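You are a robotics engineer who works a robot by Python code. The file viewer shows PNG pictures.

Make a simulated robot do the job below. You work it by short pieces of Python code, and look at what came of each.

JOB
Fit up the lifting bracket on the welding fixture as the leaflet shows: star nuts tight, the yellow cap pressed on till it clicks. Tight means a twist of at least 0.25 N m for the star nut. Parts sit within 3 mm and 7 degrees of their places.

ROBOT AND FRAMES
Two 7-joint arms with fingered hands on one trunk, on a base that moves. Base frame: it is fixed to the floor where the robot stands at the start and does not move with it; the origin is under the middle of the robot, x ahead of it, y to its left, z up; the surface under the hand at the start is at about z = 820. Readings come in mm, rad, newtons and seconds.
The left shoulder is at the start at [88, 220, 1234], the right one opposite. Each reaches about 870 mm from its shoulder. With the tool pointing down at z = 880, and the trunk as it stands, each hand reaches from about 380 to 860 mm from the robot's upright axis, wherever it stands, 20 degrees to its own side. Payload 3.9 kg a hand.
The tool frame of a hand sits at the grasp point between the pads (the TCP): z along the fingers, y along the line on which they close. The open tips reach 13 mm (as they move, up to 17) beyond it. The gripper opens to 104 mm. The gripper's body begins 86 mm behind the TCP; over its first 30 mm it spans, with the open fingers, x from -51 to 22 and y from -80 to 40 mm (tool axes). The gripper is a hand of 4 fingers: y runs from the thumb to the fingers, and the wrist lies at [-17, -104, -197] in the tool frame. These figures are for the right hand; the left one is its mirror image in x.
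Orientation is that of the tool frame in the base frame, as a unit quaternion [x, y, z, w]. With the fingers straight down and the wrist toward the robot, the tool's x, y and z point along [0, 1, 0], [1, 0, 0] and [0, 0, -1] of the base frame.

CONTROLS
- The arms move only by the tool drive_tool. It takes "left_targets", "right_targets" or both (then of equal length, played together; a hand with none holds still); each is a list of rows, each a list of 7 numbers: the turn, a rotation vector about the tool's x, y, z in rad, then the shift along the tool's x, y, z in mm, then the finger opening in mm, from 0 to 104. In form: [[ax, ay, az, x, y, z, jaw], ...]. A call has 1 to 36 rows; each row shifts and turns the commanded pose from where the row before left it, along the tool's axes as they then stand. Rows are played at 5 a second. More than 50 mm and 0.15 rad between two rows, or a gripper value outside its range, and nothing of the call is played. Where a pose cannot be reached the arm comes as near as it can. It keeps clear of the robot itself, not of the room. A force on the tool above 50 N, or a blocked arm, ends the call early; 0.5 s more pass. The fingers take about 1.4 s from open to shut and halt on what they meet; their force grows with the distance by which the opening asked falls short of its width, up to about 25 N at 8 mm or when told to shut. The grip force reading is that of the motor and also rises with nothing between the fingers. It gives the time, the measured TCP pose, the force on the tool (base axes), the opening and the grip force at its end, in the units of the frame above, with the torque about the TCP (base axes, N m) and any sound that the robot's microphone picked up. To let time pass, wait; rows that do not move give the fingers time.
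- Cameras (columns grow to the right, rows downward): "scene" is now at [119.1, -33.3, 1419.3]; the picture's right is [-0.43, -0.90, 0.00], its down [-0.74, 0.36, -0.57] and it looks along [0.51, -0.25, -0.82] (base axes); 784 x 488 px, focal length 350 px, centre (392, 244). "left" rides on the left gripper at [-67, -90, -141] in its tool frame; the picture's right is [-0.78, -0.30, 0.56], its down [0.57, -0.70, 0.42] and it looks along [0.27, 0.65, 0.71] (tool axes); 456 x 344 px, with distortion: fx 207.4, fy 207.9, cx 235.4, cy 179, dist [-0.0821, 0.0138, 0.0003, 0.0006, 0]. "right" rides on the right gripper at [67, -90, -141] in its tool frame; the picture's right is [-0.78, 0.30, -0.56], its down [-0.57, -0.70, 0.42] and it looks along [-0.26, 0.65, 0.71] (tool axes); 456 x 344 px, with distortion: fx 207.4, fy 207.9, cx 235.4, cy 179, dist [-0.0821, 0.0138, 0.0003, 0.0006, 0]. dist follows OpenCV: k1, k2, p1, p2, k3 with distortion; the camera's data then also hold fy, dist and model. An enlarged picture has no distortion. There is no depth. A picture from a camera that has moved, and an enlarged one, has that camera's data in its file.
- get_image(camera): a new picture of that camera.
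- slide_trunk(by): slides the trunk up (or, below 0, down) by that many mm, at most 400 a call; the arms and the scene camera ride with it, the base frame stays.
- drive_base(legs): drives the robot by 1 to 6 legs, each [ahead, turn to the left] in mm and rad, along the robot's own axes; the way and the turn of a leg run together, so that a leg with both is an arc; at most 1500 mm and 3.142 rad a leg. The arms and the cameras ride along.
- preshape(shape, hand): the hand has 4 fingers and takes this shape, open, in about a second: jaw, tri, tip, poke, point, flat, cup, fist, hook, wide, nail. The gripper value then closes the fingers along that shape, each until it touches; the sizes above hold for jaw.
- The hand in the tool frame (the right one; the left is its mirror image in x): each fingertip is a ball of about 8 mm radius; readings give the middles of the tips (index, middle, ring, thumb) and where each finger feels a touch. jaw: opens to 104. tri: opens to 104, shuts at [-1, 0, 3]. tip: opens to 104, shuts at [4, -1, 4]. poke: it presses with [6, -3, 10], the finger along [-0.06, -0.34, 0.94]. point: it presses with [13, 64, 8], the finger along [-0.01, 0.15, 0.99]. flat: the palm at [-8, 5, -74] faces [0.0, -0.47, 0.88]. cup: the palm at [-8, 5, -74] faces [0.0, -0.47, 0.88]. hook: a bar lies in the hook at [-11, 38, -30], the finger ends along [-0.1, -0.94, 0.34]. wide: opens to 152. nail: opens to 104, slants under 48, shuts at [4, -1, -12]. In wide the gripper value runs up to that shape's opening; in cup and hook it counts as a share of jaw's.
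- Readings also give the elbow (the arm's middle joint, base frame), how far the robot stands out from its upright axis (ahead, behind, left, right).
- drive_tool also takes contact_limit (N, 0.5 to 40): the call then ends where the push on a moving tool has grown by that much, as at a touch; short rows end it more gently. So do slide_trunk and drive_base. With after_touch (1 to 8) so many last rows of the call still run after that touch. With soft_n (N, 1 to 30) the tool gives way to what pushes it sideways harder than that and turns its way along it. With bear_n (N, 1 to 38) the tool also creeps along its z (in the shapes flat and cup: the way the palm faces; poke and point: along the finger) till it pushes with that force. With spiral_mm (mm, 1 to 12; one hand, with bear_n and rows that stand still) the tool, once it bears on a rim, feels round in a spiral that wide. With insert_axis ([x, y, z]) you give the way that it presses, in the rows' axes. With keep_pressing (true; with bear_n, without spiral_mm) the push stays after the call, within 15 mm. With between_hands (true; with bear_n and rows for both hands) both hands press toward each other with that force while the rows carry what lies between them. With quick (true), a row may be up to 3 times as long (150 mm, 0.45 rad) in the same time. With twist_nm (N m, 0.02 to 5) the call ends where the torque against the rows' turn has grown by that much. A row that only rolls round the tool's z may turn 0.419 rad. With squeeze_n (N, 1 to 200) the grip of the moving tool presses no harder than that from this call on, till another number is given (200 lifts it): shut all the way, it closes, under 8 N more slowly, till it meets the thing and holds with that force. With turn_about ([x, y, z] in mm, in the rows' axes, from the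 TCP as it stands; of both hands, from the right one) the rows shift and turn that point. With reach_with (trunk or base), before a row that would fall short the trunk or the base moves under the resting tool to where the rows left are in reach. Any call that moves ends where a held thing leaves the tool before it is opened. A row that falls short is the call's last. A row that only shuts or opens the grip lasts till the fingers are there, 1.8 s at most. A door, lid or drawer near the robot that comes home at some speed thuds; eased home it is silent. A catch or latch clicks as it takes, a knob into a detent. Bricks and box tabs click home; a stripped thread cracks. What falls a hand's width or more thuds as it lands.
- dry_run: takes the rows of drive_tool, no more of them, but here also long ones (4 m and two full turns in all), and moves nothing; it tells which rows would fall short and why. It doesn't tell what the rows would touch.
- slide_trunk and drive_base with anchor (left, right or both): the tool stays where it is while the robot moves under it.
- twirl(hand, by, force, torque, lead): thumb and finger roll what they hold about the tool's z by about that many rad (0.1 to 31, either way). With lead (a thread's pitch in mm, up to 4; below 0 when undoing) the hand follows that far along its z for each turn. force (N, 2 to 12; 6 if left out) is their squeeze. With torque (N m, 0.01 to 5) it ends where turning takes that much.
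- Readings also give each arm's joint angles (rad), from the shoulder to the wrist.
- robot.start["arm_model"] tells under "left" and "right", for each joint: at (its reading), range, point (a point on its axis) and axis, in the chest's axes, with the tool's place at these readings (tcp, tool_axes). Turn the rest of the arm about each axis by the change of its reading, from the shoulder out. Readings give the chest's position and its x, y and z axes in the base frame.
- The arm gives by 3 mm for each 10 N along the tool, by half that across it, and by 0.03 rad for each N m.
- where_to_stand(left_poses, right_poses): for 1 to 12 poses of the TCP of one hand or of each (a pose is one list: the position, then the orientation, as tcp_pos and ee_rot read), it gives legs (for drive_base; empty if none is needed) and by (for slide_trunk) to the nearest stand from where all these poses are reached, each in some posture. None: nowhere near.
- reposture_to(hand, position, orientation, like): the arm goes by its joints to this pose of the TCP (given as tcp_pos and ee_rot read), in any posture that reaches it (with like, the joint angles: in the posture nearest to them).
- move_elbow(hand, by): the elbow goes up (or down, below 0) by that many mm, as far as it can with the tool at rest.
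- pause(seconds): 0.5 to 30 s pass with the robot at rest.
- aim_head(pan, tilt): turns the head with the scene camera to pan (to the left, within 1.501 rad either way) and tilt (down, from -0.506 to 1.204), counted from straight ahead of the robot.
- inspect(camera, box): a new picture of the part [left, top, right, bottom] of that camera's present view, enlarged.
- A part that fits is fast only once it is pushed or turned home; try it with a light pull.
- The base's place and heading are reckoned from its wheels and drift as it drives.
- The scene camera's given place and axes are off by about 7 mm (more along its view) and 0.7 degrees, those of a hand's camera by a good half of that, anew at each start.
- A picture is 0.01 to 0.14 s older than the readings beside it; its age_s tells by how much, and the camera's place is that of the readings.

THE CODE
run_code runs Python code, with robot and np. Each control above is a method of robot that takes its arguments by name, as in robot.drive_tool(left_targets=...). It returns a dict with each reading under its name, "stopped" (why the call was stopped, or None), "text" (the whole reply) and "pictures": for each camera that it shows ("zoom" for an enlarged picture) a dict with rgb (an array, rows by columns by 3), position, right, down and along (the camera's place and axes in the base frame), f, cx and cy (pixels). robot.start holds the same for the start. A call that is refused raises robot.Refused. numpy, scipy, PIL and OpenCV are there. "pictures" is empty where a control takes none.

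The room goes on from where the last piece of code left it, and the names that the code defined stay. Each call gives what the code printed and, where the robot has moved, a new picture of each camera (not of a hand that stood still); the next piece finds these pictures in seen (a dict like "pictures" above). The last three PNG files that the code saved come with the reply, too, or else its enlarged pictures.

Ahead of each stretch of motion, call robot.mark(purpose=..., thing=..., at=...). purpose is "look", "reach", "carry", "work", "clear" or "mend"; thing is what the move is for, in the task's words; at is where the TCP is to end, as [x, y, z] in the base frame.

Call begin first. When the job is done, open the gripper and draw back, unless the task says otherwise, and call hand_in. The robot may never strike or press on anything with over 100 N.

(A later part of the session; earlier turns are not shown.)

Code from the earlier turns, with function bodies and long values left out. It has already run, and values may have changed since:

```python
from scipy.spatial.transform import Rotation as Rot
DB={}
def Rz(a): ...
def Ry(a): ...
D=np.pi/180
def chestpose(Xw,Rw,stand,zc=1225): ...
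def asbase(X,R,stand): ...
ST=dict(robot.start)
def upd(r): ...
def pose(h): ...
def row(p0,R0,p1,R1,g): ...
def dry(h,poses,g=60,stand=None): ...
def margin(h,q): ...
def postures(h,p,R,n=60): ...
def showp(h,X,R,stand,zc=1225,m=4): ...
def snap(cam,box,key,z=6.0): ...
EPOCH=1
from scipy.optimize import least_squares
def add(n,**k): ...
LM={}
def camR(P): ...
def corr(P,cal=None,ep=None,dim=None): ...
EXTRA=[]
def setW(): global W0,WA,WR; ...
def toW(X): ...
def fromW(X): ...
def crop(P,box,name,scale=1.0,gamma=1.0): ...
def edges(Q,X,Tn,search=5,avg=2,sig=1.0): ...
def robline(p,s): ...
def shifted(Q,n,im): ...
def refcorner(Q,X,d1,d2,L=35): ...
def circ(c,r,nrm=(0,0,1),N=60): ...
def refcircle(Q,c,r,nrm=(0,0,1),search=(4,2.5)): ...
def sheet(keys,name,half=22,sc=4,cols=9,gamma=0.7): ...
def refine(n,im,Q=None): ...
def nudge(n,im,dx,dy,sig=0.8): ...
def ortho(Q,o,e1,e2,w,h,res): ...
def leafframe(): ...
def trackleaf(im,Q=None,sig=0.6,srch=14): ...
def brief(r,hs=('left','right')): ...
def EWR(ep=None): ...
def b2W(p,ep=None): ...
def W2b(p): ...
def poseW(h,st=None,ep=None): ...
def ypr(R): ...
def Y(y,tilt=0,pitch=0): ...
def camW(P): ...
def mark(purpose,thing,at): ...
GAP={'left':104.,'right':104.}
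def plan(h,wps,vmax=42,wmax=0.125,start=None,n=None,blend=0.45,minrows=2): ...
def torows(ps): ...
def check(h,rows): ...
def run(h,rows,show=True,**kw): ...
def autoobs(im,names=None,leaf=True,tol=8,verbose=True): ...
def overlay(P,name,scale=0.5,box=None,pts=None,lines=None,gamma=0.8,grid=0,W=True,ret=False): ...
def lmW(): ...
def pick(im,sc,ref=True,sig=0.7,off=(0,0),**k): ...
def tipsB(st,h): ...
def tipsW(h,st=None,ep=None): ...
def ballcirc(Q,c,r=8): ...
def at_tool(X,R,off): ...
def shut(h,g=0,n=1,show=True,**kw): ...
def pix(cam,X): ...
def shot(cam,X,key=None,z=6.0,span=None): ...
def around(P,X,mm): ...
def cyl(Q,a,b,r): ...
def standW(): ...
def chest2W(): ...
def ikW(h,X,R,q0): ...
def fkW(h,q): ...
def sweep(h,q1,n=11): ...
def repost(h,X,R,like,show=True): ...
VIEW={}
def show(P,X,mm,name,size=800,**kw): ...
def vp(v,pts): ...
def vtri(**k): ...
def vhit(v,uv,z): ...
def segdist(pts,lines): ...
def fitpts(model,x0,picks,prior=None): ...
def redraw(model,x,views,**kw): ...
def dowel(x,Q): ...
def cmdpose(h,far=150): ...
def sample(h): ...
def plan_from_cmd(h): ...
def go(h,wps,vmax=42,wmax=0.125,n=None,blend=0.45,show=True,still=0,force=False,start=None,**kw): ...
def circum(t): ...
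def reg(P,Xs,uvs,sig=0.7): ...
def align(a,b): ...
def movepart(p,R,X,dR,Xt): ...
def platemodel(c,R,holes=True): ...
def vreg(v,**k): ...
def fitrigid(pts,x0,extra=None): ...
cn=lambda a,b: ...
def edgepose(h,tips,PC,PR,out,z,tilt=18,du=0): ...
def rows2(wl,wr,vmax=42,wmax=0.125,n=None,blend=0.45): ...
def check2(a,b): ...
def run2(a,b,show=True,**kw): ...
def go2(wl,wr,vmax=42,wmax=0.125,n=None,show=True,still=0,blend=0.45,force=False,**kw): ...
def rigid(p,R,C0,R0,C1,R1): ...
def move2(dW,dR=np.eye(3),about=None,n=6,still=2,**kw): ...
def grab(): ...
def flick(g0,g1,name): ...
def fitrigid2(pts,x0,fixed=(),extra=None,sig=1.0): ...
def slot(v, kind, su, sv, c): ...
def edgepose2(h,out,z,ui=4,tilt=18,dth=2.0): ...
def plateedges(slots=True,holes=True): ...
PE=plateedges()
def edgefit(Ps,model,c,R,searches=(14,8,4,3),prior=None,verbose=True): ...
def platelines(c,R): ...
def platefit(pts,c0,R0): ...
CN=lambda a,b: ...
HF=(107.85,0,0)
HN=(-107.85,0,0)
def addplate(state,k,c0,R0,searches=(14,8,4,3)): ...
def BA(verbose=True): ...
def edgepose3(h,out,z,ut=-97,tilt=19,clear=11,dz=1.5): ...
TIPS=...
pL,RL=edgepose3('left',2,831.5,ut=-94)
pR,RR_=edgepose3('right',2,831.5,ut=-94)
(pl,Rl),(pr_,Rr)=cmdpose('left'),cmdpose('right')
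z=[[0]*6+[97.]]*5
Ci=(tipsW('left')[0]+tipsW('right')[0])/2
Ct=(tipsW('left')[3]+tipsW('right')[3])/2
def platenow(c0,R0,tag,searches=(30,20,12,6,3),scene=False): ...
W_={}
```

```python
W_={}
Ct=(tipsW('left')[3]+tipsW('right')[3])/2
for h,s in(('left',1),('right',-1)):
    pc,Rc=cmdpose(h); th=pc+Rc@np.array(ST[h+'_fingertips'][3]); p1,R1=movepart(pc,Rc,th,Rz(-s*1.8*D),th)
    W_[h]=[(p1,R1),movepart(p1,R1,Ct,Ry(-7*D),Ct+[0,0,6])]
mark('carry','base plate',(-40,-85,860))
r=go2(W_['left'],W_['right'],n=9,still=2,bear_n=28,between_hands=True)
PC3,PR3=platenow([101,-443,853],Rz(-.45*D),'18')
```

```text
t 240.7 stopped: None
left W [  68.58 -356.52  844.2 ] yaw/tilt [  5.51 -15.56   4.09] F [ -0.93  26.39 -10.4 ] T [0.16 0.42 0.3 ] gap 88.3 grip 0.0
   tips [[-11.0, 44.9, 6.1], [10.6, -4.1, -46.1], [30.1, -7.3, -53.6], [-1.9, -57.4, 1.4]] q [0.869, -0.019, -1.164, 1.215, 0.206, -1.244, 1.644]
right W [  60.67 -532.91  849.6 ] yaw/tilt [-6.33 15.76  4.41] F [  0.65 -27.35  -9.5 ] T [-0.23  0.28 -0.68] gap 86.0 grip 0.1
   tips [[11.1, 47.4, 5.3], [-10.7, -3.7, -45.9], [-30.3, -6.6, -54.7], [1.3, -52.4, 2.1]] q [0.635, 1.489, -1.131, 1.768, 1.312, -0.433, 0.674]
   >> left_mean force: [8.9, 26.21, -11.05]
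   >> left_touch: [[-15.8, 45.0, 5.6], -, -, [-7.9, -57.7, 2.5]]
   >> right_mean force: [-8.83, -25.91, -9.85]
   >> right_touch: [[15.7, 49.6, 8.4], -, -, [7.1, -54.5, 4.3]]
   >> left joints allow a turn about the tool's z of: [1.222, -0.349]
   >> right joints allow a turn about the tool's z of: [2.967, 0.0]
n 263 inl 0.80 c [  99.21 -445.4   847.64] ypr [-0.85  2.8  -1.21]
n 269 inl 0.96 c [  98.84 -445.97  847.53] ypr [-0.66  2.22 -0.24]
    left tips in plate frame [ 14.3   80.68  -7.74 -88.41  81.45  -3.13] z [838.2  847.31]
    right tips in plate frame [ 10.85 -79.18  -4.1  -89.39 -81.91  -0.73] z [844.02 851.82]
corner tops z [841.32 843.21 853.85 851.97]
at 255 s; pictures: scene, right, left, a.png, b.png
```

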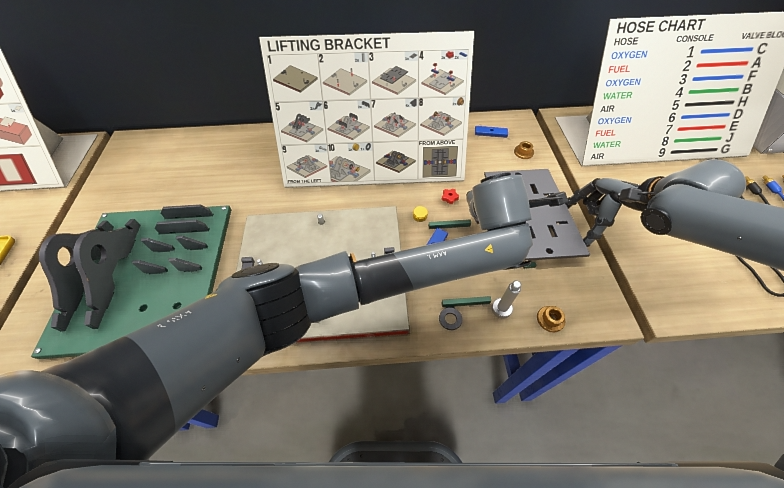

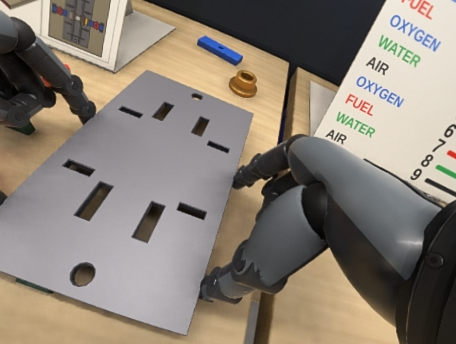

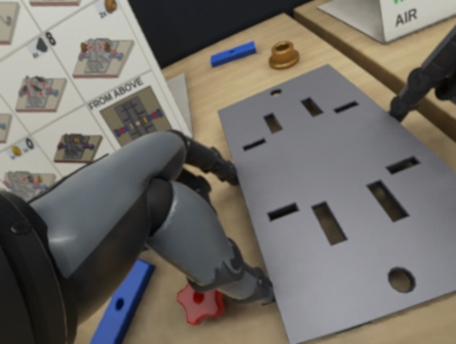

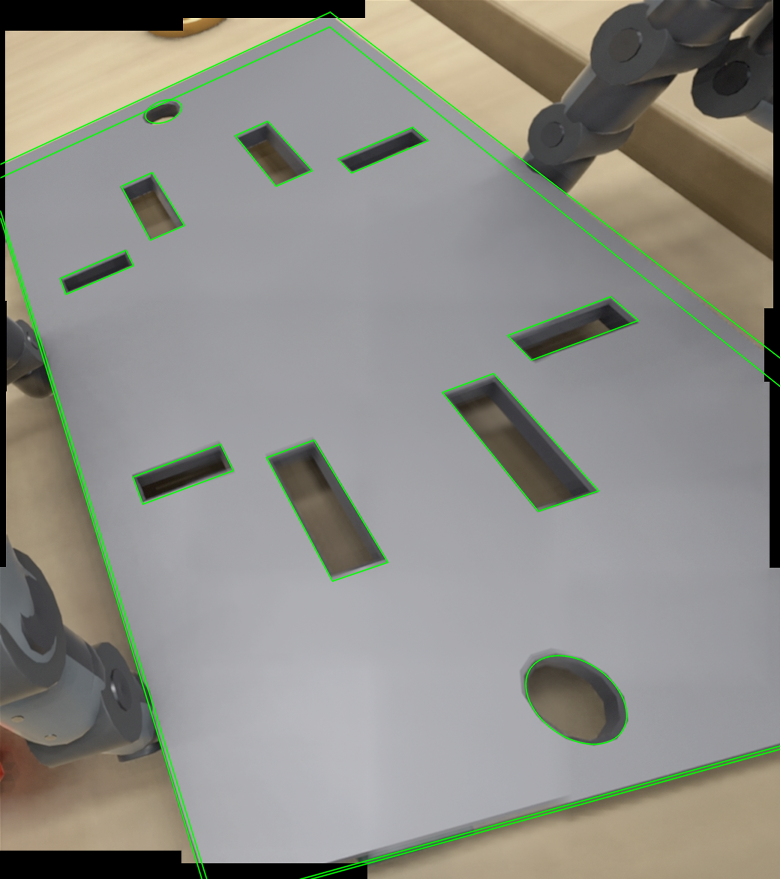

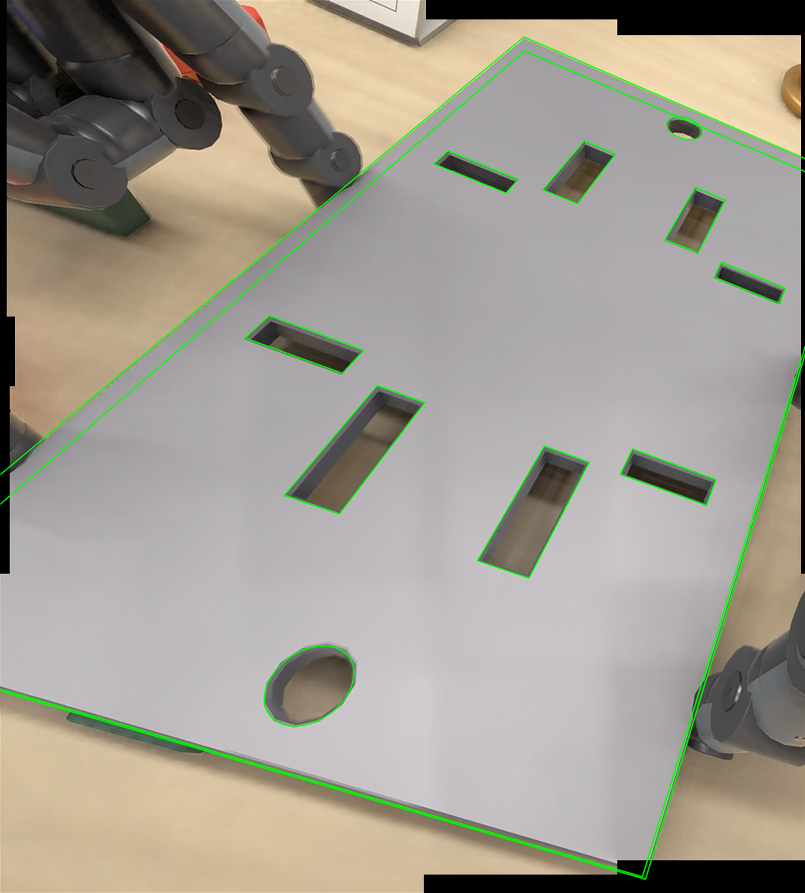

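```python
def plain(cam,key=None):
    P=dict(robot.get_image(camera=cam)['pictures'][cam]); P['cam']=cam; P['epoch']=EPOCH
    if key: DB[key]=P
    return P
def zshot(cam,box):
    P=dict(robot.inspect(camera=cam,box=box)['pictures']['zoom']); P['cam']=cam; P['epoch']=EPOCH; return P
def quickplate(c0,R0,searches=(10,6,3,2)):
    Pl=zshot('left',[200,90,456,283]); Pr=zshot('right',[10,90,266,283]); out=[]
    for P,h in((Pl,'left'),(Pr,'right')):
        c,R=edgefit([P],PE,c0,R0,searches); out.append((c,R))
        Q=camW(P); print('    cam in plate frame',(Q['position']-c)@R)
    c=(out[0][0]+out[1][0])/2; R=Rot.from_matrix([out[0][1],out[1][1]]).mean().as_matrix()
    for h in('left','right'): print('   ',h,'tips in plate frame',((tipsW(h)[[0,3]]-c)@R).ravel())
    return c,R
r=upd(robot.pause(seconds=0.5)); brief(r); PC3,PR3=quickplate(PC3,PR3)
r=upd(robot.pause(seconds=2)); brief(r); PC3,PR3=quickplate(PC3,PR3)
```

```text
t 258.0 stopped: None
left W [  68.5  -357.73  842.9 ] yaw/tilt [  5.91 -15.52   3.98] F [ -1.23  25.21 -11.3 ] T [0.18 0.42 0.51] gap 86.9 grip 0.1
   tips [[-11.2, 47.3, 4.5], [10.6, -4.1, -46.1], [30.1, -7.3, -53.6], [-0.1, -54.5, 2.4]] q [0.869, -0.023, -1.164, 1.211, 0.204, -1.248, 1.651]
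right W [  60.72 -532.47  849.4 ] yaw/tilt [-7.01 15.83  4.45] F [  1.79 -25.85 -10.1 ] T [-0.27  0.34 -0.94] gap 86.5 grip 0.1
   tips [[10.7, 47.7, 5.0], [-10.7, -3.7, -45.9], [-30.3, -6.6, -54.7], [0.7, -51.5, 1.5]] q [0.63, 1.489, -1.129, 1.773, 1.292, -0.431, 0.702]
   >> left_mean force: [8.13, 24.53, -10.59]
   >> left_touch: [[-15.9, 47.2, 5.2], -, -, [-6.5, -55.6, 4.7]]
   >> right_mean force: [-7.66, -24.7, -10.04]
   >> right_touch: [[15.5, 51.1, 7.6], -, -, [6.2, -52.2, 4.4]]
n 239 inl 0.91 c [  99.55 -446.03  847.63] ypr [-0.7   2.38 -0.25]
    cam in plate frame [-111.78   54.49  151.39]
n 252 inl 0.99 c [  99.01 -445.88  847.03] ypr [-0.64  2.49 -0.28]
    cam in plate frame [-116.88  -54.85  157.99]
    left tips in plate frame [ 16.6   80.48  -7.85 -85.81  81.92  -6.33]
    right tips in plate frame [ 10.86 -79.57  -3.27 -88.81 -81.29   0.52]
t 261.9 stopped: None
left W [  68.41 -357.76  842.9 ] yaw/tilt [  5.65 -15.54   3.95] F [ -2.32  26.4  -11.2 ] T [0.21 0.33 0.47] gap 88.5 grip 0.1
   tips [[-11.6, 46.0, 6.2], [10.6, -4.1, -46.1], [30.1, -7.3, -53.6], [-0.1, -54.5, 2.4]] q [0.869, -0.023, -1.166, 1.213, 0.202, -1.248, 1.651]
right W [  60.77 -532.88  849.4 ] yaw/tilt [-7.01 15.83  4.45] F [  2.23 -26.43 -10.2 ] T [-0.31  0.39 -0.95] gap 87.2 grip 0.1
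   tips [[11.7, 46.1, 6.0], [-10.7, -3.7, -45.9], [-30.3, -6.6, -54.7], [0.6, -53.6, 1.6]] q [0.63, 1.489, -1.129, 1.772, 1.29, -0.433, 0.702]
   >> left_mean force: [7.3, 25.08, -10.77]
   >> left_touch: [[-14.8, 46.4, 6.5], -, -, [-6.4, -54.4, 3.4]]
   >> right_mean force: [-7.52, -25.01, -10.3]
   >> right_touch: [[15.5, 49.8, 9.5], -, -, [7.1, -52.3, 4.7]]
n 238 inl 0.94 c [  98.64 -446.24  847.3 ] ypr [-0.7   2.5  -0.24]
    cam in plate frame [-111.53   54.8   151.31]
n 252 inl 0.99 c [  99.22 -446.07  847.11] ypr [-0.66  2.36 -0.32]
    cam in plate frame [-116.69  -54.89  158.23]
    left tips in plate frame [ 15.54  79.48  -9.17 -85.6   82.31  -6.2 ]
    right tips in plate frame [  9.76 -78.39  -3.77 -90.51 -81.39   0.6 ]
at 263 s; pictures: scene, 1632_zoom.png, 1634_zoom.png, 1635_zoom.png
```

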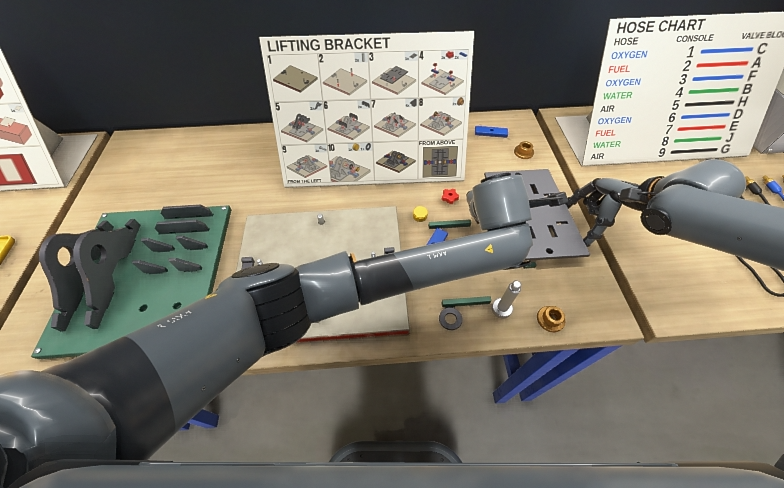

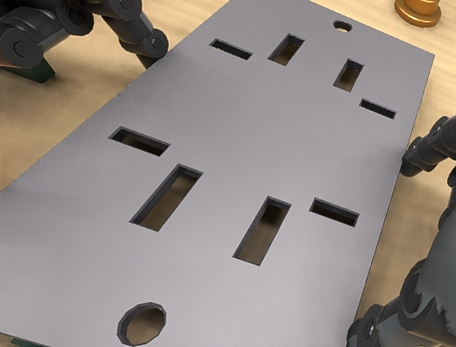

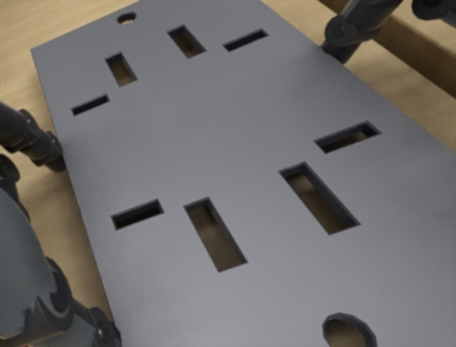

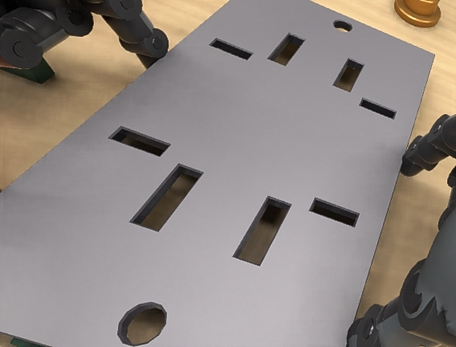

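```python
(pl,Rl),(pr_,Rr)=cmdpose('left'),cmdpose('right')
seq=[((90,-446,880),None),((62,-425,907),np.eye(3)),((40,-130,907),np.eye(3)),((0,0,905),np.eye(3)),((0,0,886),np.eye(3))]
Rh=Rot.from_rotvec(Rot.from_matrix(PR3).as_rotvec()*0.4).as_matrix()
wl=[rigid(pl,Rl,PC3,PR3,c,Rh if r_ is None else r_) for c,r_ in seq]; wr=[rigid(pr_,Rr,PC3,PR3,c,Rh if r_ is None else r_) for c,r_ in seq]
# one common path for the plate, so that both hands keep their places on it
path=plan('left',[(c,Rh if r_ is None else r_) for c,r_ in seq],vmax=20,start=(PC3,PR3),n=34)
a=torows([(*rigid(pl,Rl,PC3,PR3,c,r_),97) for c,r_,_ in path]); b=torows([(*rigid(pr_,Rr,PC3,PR3,c,r_),97) for c,r_,_ in path])
a+=[[0]*6+[97.]]*2; b+=[[0]*6+[97.]]*2
ok,t=check2(a,b); print(t[:200],max(np.linalg.norm(x[3:6]) for x in a)); assert ok
mark('carry','base plate',wr[-1][0])
r=run2(a,b,bear_n=30,between_hands=True)
if not r['stopped']: PC4,PR4=quickplate([0,0,886],np.eye(3),(30,20,10,6,3,2))
```

```text
every row is in reach
left fingertips at the last pose, as now bent (base frame): [[521.0, -172.0, 893.0], [476.0, -119.0, 934.0], [480.0, -99.0, 936.0], [424.0, -129.0, 891.0]]
right fingertips at th 16.532646396950486
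t 277.9 stopped: None
left W [-38.13  20.34 895.4 ] yaw/tilt [  0.87 -21.75  -0.1 ] F [-1.28 14.92  1.6 ] T [-2.66 -0.07 -1.5 ] gap 94.7 grip 0.2
   tips [[-12.0, 54.8, 4.4], [10.6, -4.1, -46.1], [30.1, -7.3, -53.6], [-0.2, -57.3, 2.1]] q [-0.162, 1.089, -0.531, 2.45, 0.286, -0.955, 1.309]
right W [-36.12 -17.94 895.5 ] yaw/tilt [-0.55 21.92  0.4 ] F [  0.67 -15.58  -1.2 ] T [2.61 0.07 1.49] gap 96.7 grip 0.1
   tips [[11.5, 55.2, 4.0], [-10.7, -3.7, -45.9], [-30.3, -6.6, -54.7], [-0.1, -57.0, 1.3]] q [0.677, 0.471, -1.292, 2.053, 0.129, -1.312, 1.686]
   >> left_mean force: [4.22, 14.47, 1.61]
   >> left_touch: [[-18.3, 54.6, 7.5], -, -, -]
   >> right_mean force: [-4.44, -14.11, -1.17]
   >> right_touch: [[19.3, 54.2, 6.5], -, -, -]
   >> left joints allow a turn about the tool's z of: [0.873, -0.175]
   >> right joints allow a turn about the tool's z of: [0.175, -3.665]
n 88 inl 0.78 c [ 15.32  -4.94 867.13] ypr [ 1.64 -8.75  4.69]
    cam in plate frame [-107.49   36.52  201.07]
n 82 inl 0.85 c [  6.9    8.3  858.01] ypr [ -2.07 -20.89 -11.67]
    cam in plate frame [-50.99 -64.73 220.65]
    left tips in plate frame [ 13.93   4.94  31.1  -95.38  12.12  57.76]
    right tips in plate frame [ 16.29  -9.55  29.48 -92.48 -23.43  56.08]
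at 278 s; pictures: scene, right, left, 1651_zoom.png, 1652_zoom.png
```

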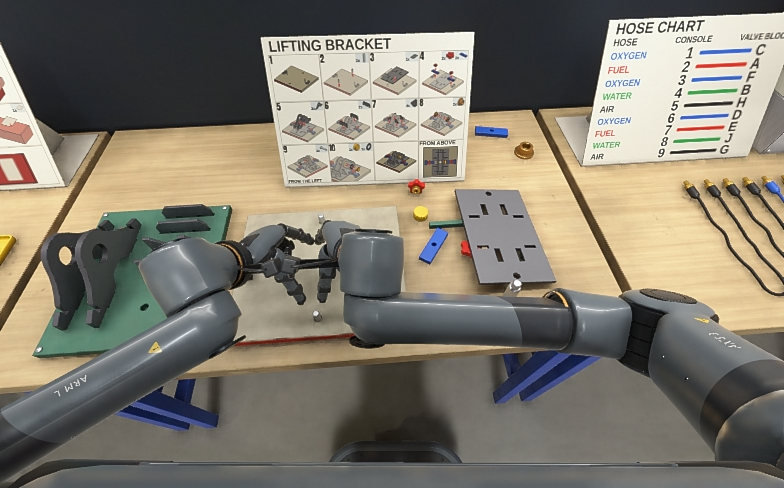

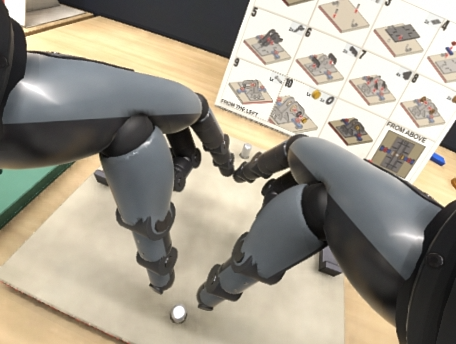

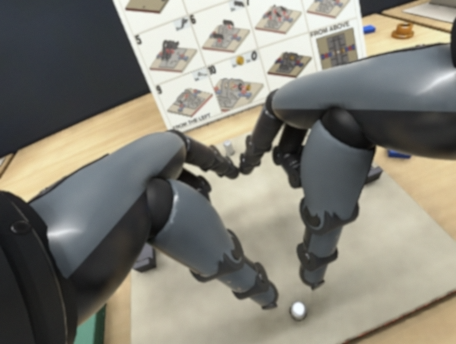

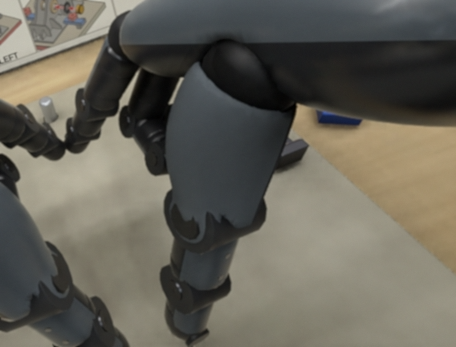

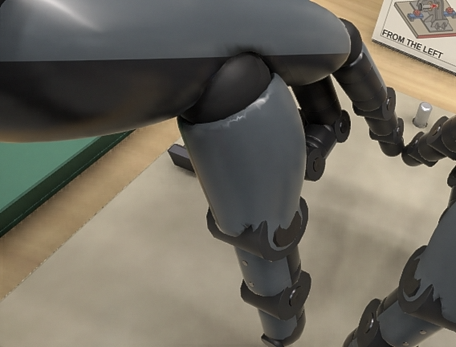

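```python
(pl,Rl),(pr_,Rr)=cmdpose('left'),cmdpose('right'); print(pl,ypr(Rl),pr_,ypr(Rr))
wl=[(pl+[0,50,5],Rl,97),((-20,130,935),Rl,90)]; wr=[(pr_+[0,-50,5],Rr,97),((-20,-95,935),Rr,90)]
a,b=rows2(wl,wr,vmax=25); print(check2(a,b)[1][:600])
```

```text
[-37.74  19.82 893.61] [  3.42 -17.23   0.25] [-37.49 -15.11 893.4 ] [-2.9  17.86  0.29]
every row is in reach
left fingertips at the last pose, as now bent (base frame): [[558.0, -127.0, 934.0], [513.0, -74.0, 976.0], [517.0, -54.0, 978.0], [455.0, -82.0, 933.0]]
right fingertips at the last pose, as now bent (base frame): [[486.0, -319.0, 935.0], [417.0, -330.0, 976.0], [406.0, -348.0, 978.0], [378.0, -286.0, 934.0]]
at 278 s; pictures: scene
```

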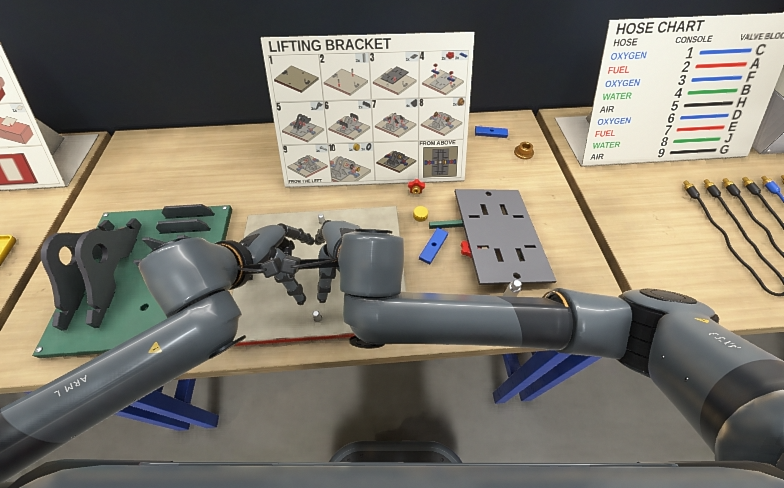

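```python
snap('scene',[395,165,575,300],'s19')
mark('mend','base plate',(-20,-95,935))
r=run2(a,b)
snap('scene',[400,165,580,340],'s20')
overlay(DB['s19'],'a.png',1.2,gamma=0.8); overlay(DB['s20'],'b.png',1.0,gamma=0.8)
```

```text
t 279.7 stopped: None
left W [-20.18 128.56 935.3 ] yaw/tilt [  3.41 -17.42   0.38] F [ 0.35  0.77 -0.3 ] T [-0.02 -0.02 -0.01] gap 89.1 grip 0.1
   tips [[-11.4, 51.3, 3.6], [10.6, -4.1, -46.1], [30.1, -7.3, -53.6], [-0.2, -53.4, 2.8]] q [-0.456, 1.361, -0.045, 2.459, 0.646, -0.819, 1.196]
right W [-19.97 -96.52 933.1 ] yaw/tilt [-2.91 17.67  0.55] F [-0.52  0.23  0.2 ] T [0.01 0.   0.01] gap 92.7 grip 11.4
   tips [[10.9, 46.4, 5.7], [-11.2, -2.1, -46.2], [-30.8, -7.3, -55.3], [0.1, -50.1, 4.0]] q [0.679, 0.67, -1.157, 2.231, 0.269, -1.401, 1.597]
   >> left joints allow a turn about the tool's z of: [0.524, -1.745]
   >> right joints allow a turn about the tool's z of: [1.396, -1.222]
at 280 s; pictures: scene, right, left, a.png, b.png
```

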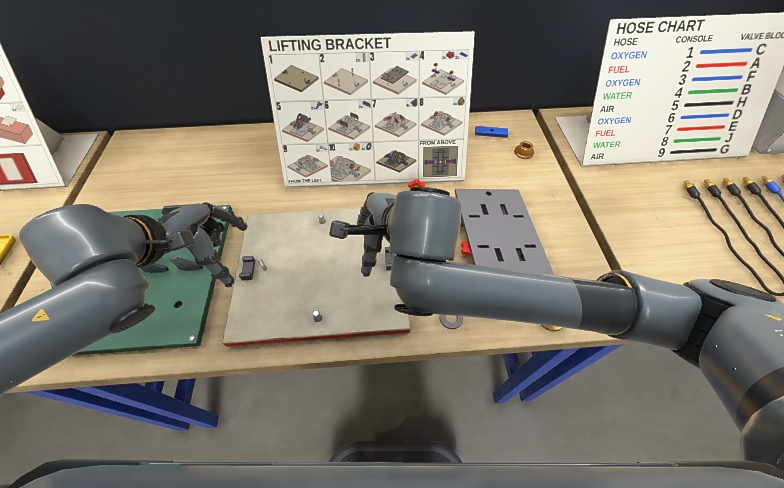

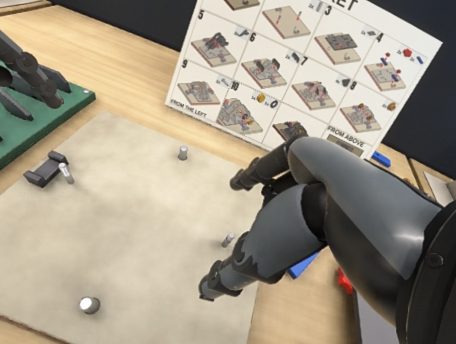

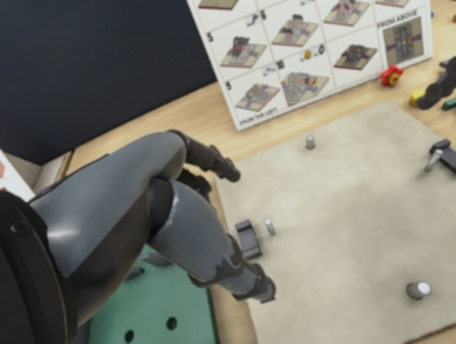

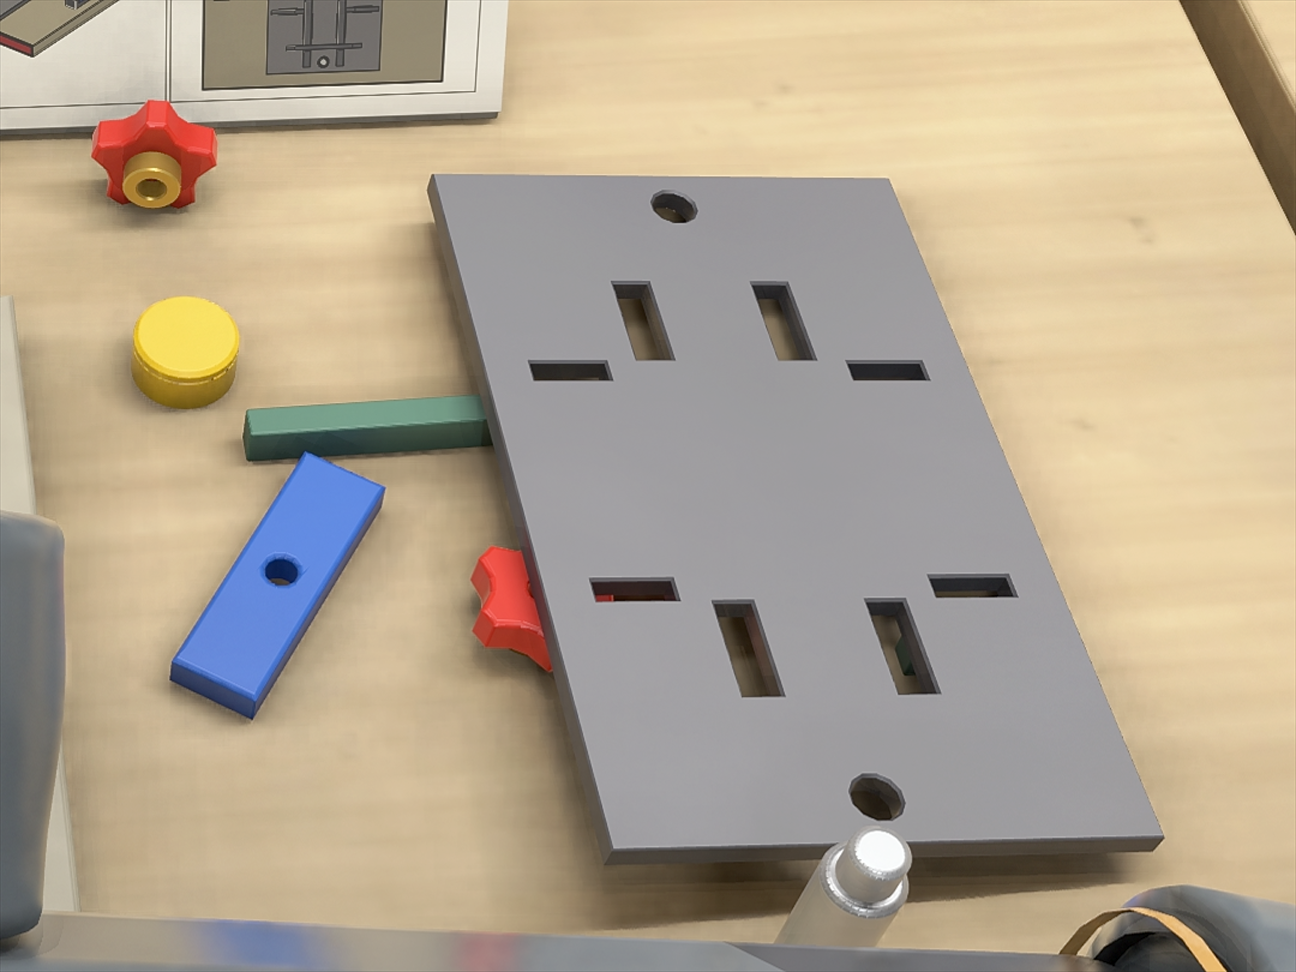

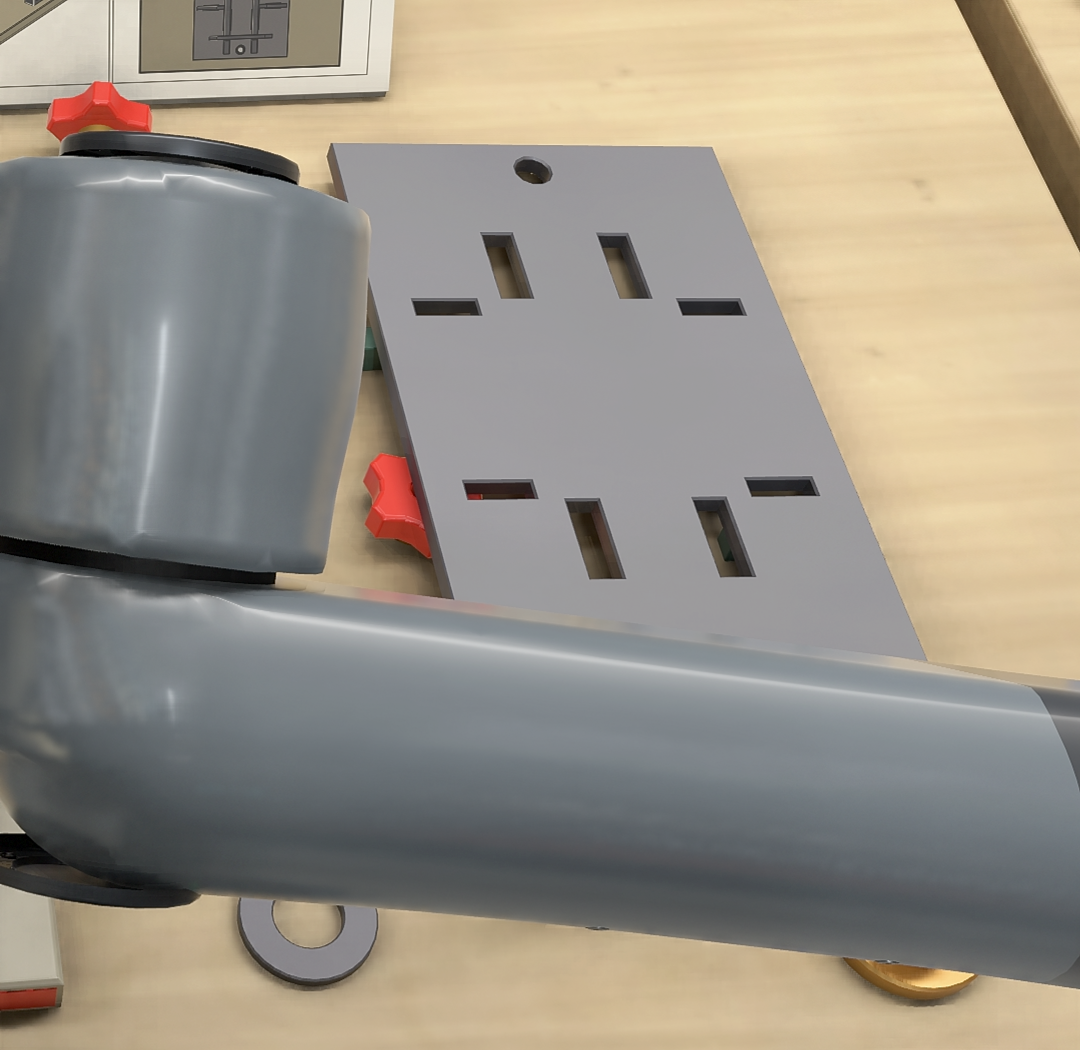

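```python
EXTRA[-1]=lambda L:(np.mean([L[k][2] for k in('P13c11','P13c1-1','P15c11','P15c1-1')])-828.0)/0.5
pr=BA(False); setW()
for n in ('farhole','studL','scr_fr','nut1','clamp1','cap','bush1'): print(n,toW(LM[n]))
def platemodel(c,R,holes=True):
    c=np.array(c,float); out=[]
    for z in(0,-8): out.append(c+np.array([[122,75,z],[122,-75,z],[-122,-75,z],[-122,75,z],[122,75,z]])@R.T)
    for u in(108,-108):
        X=circ(np.array([u,0,0.]),7.15)[0]; out.append(c+np.r_[X,X[:1]]@R.T)
    return out
VIEW['a']=(DB['s19'],(0,0),1.2)
vreg('a',clamp1=(282,571))
c,R=platefit([('a',(434,174),CN(1,1)),('a',(889,179),CN(1,-1)),('a',(1163,836),CN(-1,-1)),('a',(611,850),CN(-1,1)),('a',(674,206),HF),('a',(877,796),HN)],[60,-385,840],np.eye(3))
PC,PR=edgefit([DB['s19']],PE,c,R,(6,3,2))
print('corners',[(PC+PR@CN(a,b)).round(1) for a,b in((1,1),(1,-1),(-1,-1),(-1,1))])
overlay(DB['s19'],'a.png',1.2,lines=platelines(PC,PR))
print('nut2',vhit('a',(152,188),836))
P=shot('left',(60,-330,835),'l20',span=(76,57)); P=shot('right',(23,-311,835),'r20',span=(110,110)); overlay(DB['r20'],'b.png',1.2,lines=platelines(PC,PR),gamma=0.7)
```

```text
farhole [107.95   0.   840.24]
studL [ -0.04 104.98 875.11]
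scr_fr [-126.12  213.83  839.12]
nut1 [  23.15 -311.26  840.8 ]
clamp1 [  38.08 -227.5   832.22]
cap [ 122.19 -210.12  837.26]
bush1 [-133.85 -415.03  844.81]
a dim [ 0.   -0.08 -0.    0.28  0.01 -0.03] res [0.03]
res [0.5 0.6 0.2 1.2 0.7 1.5]
n 286 inl 1.00 c [  54.12 -368.66  841.59] ypr [0.25 2.31 5.65]
corners [array([ 175.4, -293.9,  844. ]), array([ 175.4, -442.4,  829.4]), array([ -67.2, -443.4,  839.1]), array([ -67.2, -294.9,  853.8])]
nut2 [ 183.8  -207.25  836.  ]
at 280 s; pictures: a.png, b.png
```

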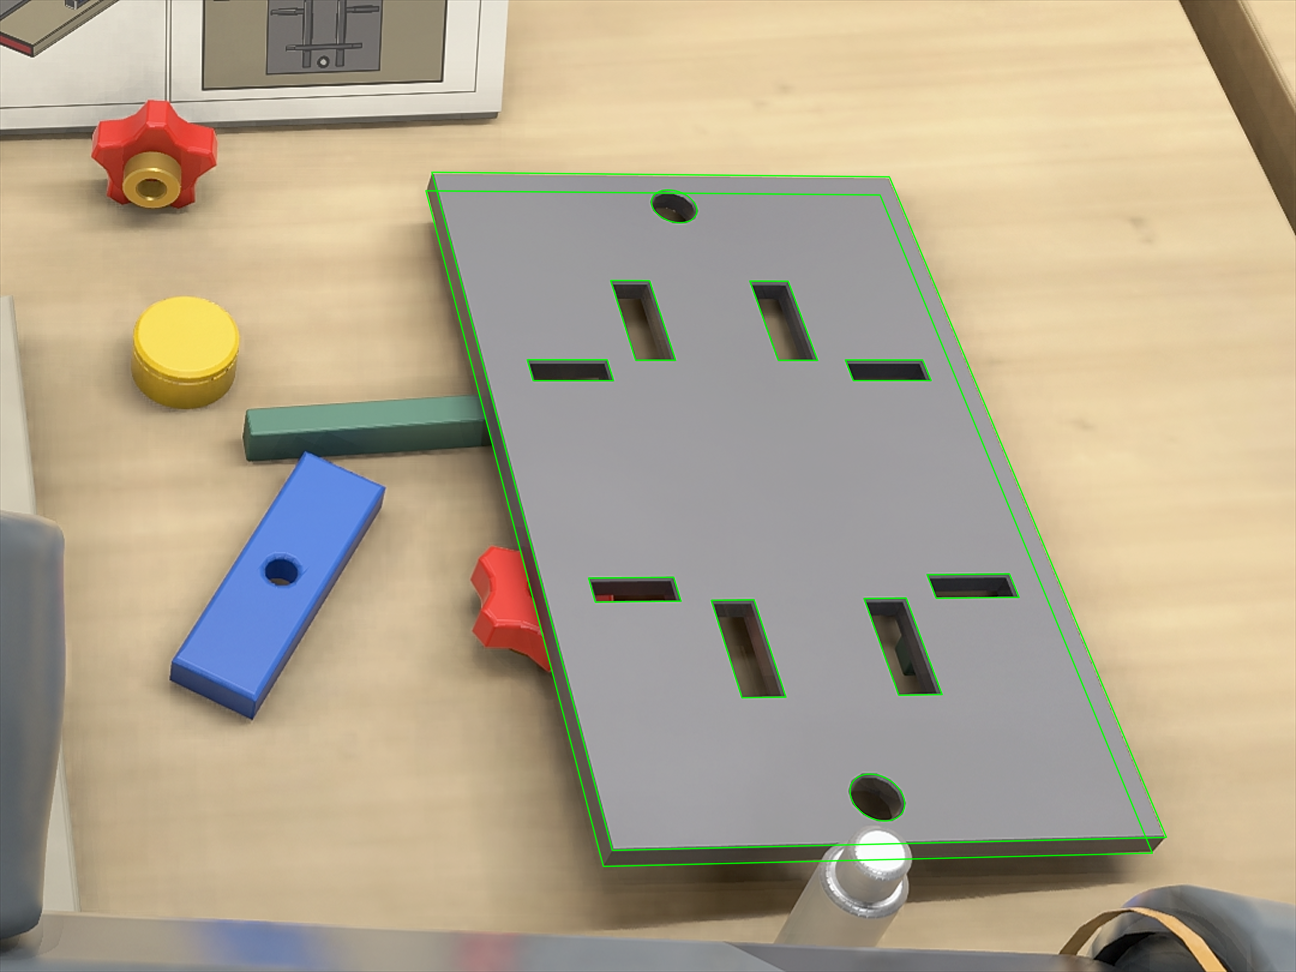

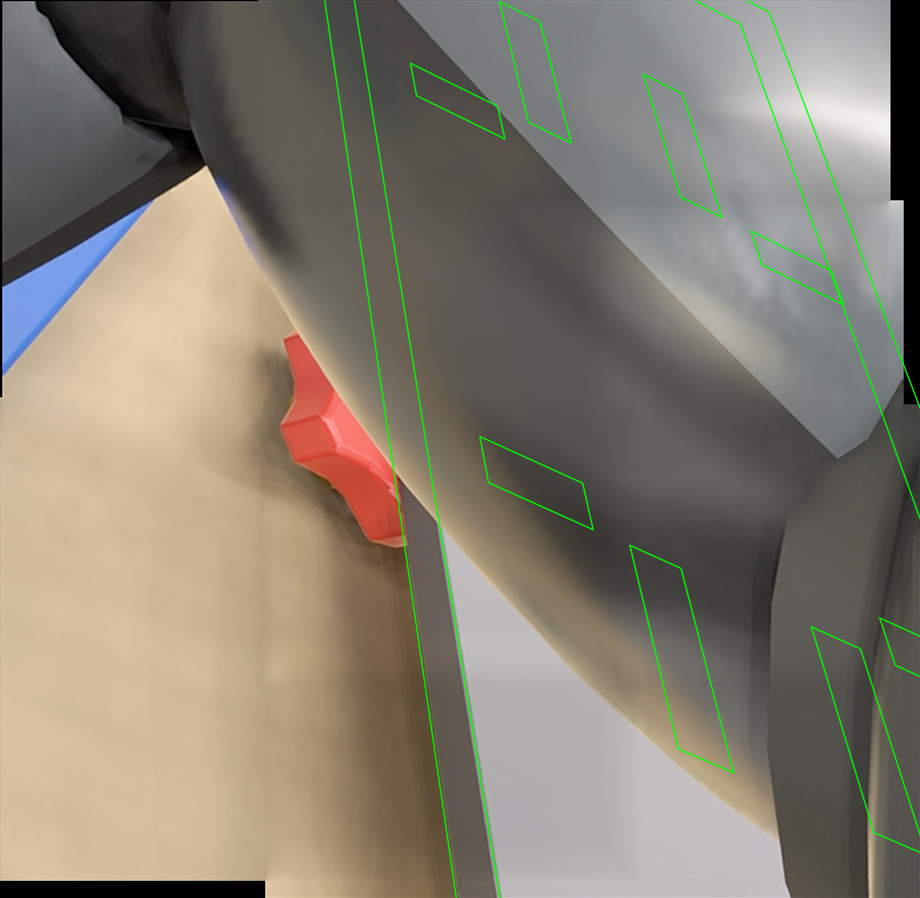

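```python
# ears of the rest blocks, from two earlier views
VIEW['a']=(DB['s4'],(0,0),1.0); VIEW['b']=(DB['l2'],(0,0),0.6)
print('ear',vtri(a=(88,745),b=(519,590)),vtri(a=(155,740),b=(543,526)),vtri(a=(170,640),b=(456,513)))
TIPS={'left':np.array([[-11.4,49,3.8],[0,0,0],[0,0,0],[0,-51,2.6]]),'right':np.array([[11.4,49,3.8],[0,0,0],[0,0,0],[0,-51,2.6]])}
def tipspose(h,I,Tb,roll):
    """pose with the index centre at I and the thumb centre toward Tb; roll is measured from the vertical"""
    s=1 if h=='left' else -1; ti,tt=TIPS[h][0],TIPS[h][3]; d=np.array(I,float)-Tb; d/=np.linalg.norm(d)
    def f(a):
        R=Y(*a); e=R@(ti-tt); e/=np.linalg.norm(e); return np.r_[(e-d),(np.degrees(np.arcsin(-s*R[1,2]))-roll)/57]
    R=Y(*least_squares(f,[0,-s*roll,0]).x); return np.array(I,float)-R@ti,R
def onplate(c,R,u,v,z): return np.array(c,float)+R@np.array([u,v,z],float)
def gripposes(c,R,roll,lat=66):
    return [tipspose(h,onplate(c,R,-2,s*lat,-14.5),onplate(c,R,-102,s*(lat+2),-7),roll) for h,s in(('left',1),('right',-1))]
for dz,du in((100,0),(0,70),(140,0)):
    sh=np.array([du,0,-dz]); sl,sr=cmdpose('left'),cmdpose('right')
    seq=[(PC+[0,0,90],np.eye(3),25),(PC,np.eye(3),25),(PC+[0,0,60],np.eye(3),30),((40,-150,905),np.eye(3),30),((0,0,900),np.eye(3),30),((0,0,875),np.eye(3),30),((0,0,865),np.eye(3),20)]
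    G=[gripposes(np.array(c)+sh,R,ro) for c,R,ro in seq]
    A=torows([(*sl,85)]+[(*g[0],85) for g in G]); B=torows([(*sr,85)]+[(*g[1],85) for g in G])
    print(dz,du,check2(A,B)[1].split('\nleft fingertips')[0][:500])
```

```text
ear (array([-16.95, 146.82, 850.41]), array([4.29, 4.29])) (array([-17.57, 124.96, 855.13]), array([2.5, 2.5])) (array([ 19.82, 125.7 , 855.11]), array([2.04, 2.04]))
100 0 every row is in reach
0 70 every row is in reach
140 0 every row is in reach
at 280 s; pictures: scene
```

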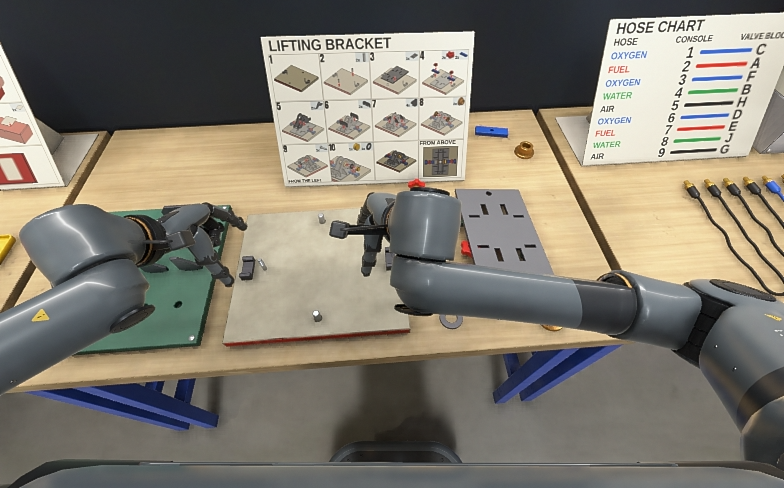

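```python
import inspect as _insp
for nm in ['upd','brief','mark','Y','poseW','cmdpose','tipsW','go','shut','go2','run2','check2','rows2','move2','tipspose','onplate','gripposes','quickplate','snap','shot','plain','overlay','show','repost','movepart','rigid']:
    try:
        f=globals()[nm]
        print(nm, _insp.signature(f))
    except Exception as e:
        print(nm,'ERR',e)
print(PC, PR, GAP, TIPS)
print(poseW('left'), poseW('right'))
```

```text
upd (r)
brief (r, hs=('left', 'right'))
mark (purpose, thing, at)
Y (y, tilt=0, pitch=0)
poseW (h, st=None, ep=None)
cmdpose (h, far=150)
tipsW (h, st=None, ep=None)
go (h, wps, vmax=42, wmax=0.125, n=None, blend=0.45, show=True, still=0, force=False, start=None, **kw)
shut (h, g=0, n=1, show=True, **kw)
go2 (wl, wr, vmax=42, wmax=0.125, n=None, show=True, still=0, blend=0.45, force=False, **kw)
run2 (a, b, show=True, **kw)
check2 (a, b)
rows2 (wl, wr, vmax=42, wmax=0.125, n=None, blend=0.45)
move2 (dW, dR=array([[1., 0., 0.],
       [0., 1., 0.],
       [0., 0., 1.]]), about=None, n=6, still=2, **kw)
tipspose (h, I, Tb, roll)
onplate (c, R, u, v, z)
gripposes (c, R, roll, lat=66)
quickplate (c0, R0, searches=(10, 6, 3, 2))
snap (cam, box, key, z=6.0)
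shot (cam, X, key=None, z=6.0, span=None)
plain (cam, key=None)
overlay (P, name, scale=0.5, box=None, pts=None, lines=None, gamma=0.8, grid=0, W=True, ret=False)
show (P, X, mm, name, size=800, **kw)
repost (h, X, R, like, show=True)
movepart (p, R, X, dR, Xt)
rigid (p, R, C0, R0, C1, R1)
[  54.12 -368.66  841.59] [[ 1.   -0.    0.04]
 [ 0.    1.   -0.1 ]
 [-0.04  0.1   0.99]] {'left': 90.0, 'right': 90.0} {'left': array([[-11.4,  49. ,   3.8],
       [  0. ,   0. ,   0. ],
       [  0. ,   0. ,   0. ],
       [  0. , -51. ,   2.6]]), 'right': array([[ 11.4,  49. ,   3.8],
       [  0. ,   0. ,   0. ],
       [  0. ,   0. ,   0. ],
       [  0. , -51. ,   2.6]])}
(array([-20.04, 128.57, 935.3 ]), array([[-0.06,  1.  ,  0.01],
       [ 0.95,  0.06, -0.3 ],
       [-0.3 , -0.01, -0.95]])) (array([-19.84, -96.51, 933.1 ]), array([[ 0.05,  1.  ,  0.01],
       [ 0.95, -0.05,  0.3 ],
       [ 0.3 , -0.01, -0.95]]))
at 280 s; pictures: none, as the robot has not moved
```

```python
from PIL import Image
for c in ['scene','left','right']:
    r=robot.get_image(camera=c)
    P=r['pictures'][c]
    im=Image.fromarray(P['rgb']); s=2 if c=='scene' else 2
    im.resize((im.width*s,im.height*s),Image.LANCZOS).save(f'{c}.png')
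print(r['text'])
import os; print(os.getcwd())
```

```text
taken
/workdir/runs/start0
at 280 s; pictures: scene.png, left.png, right.png
```

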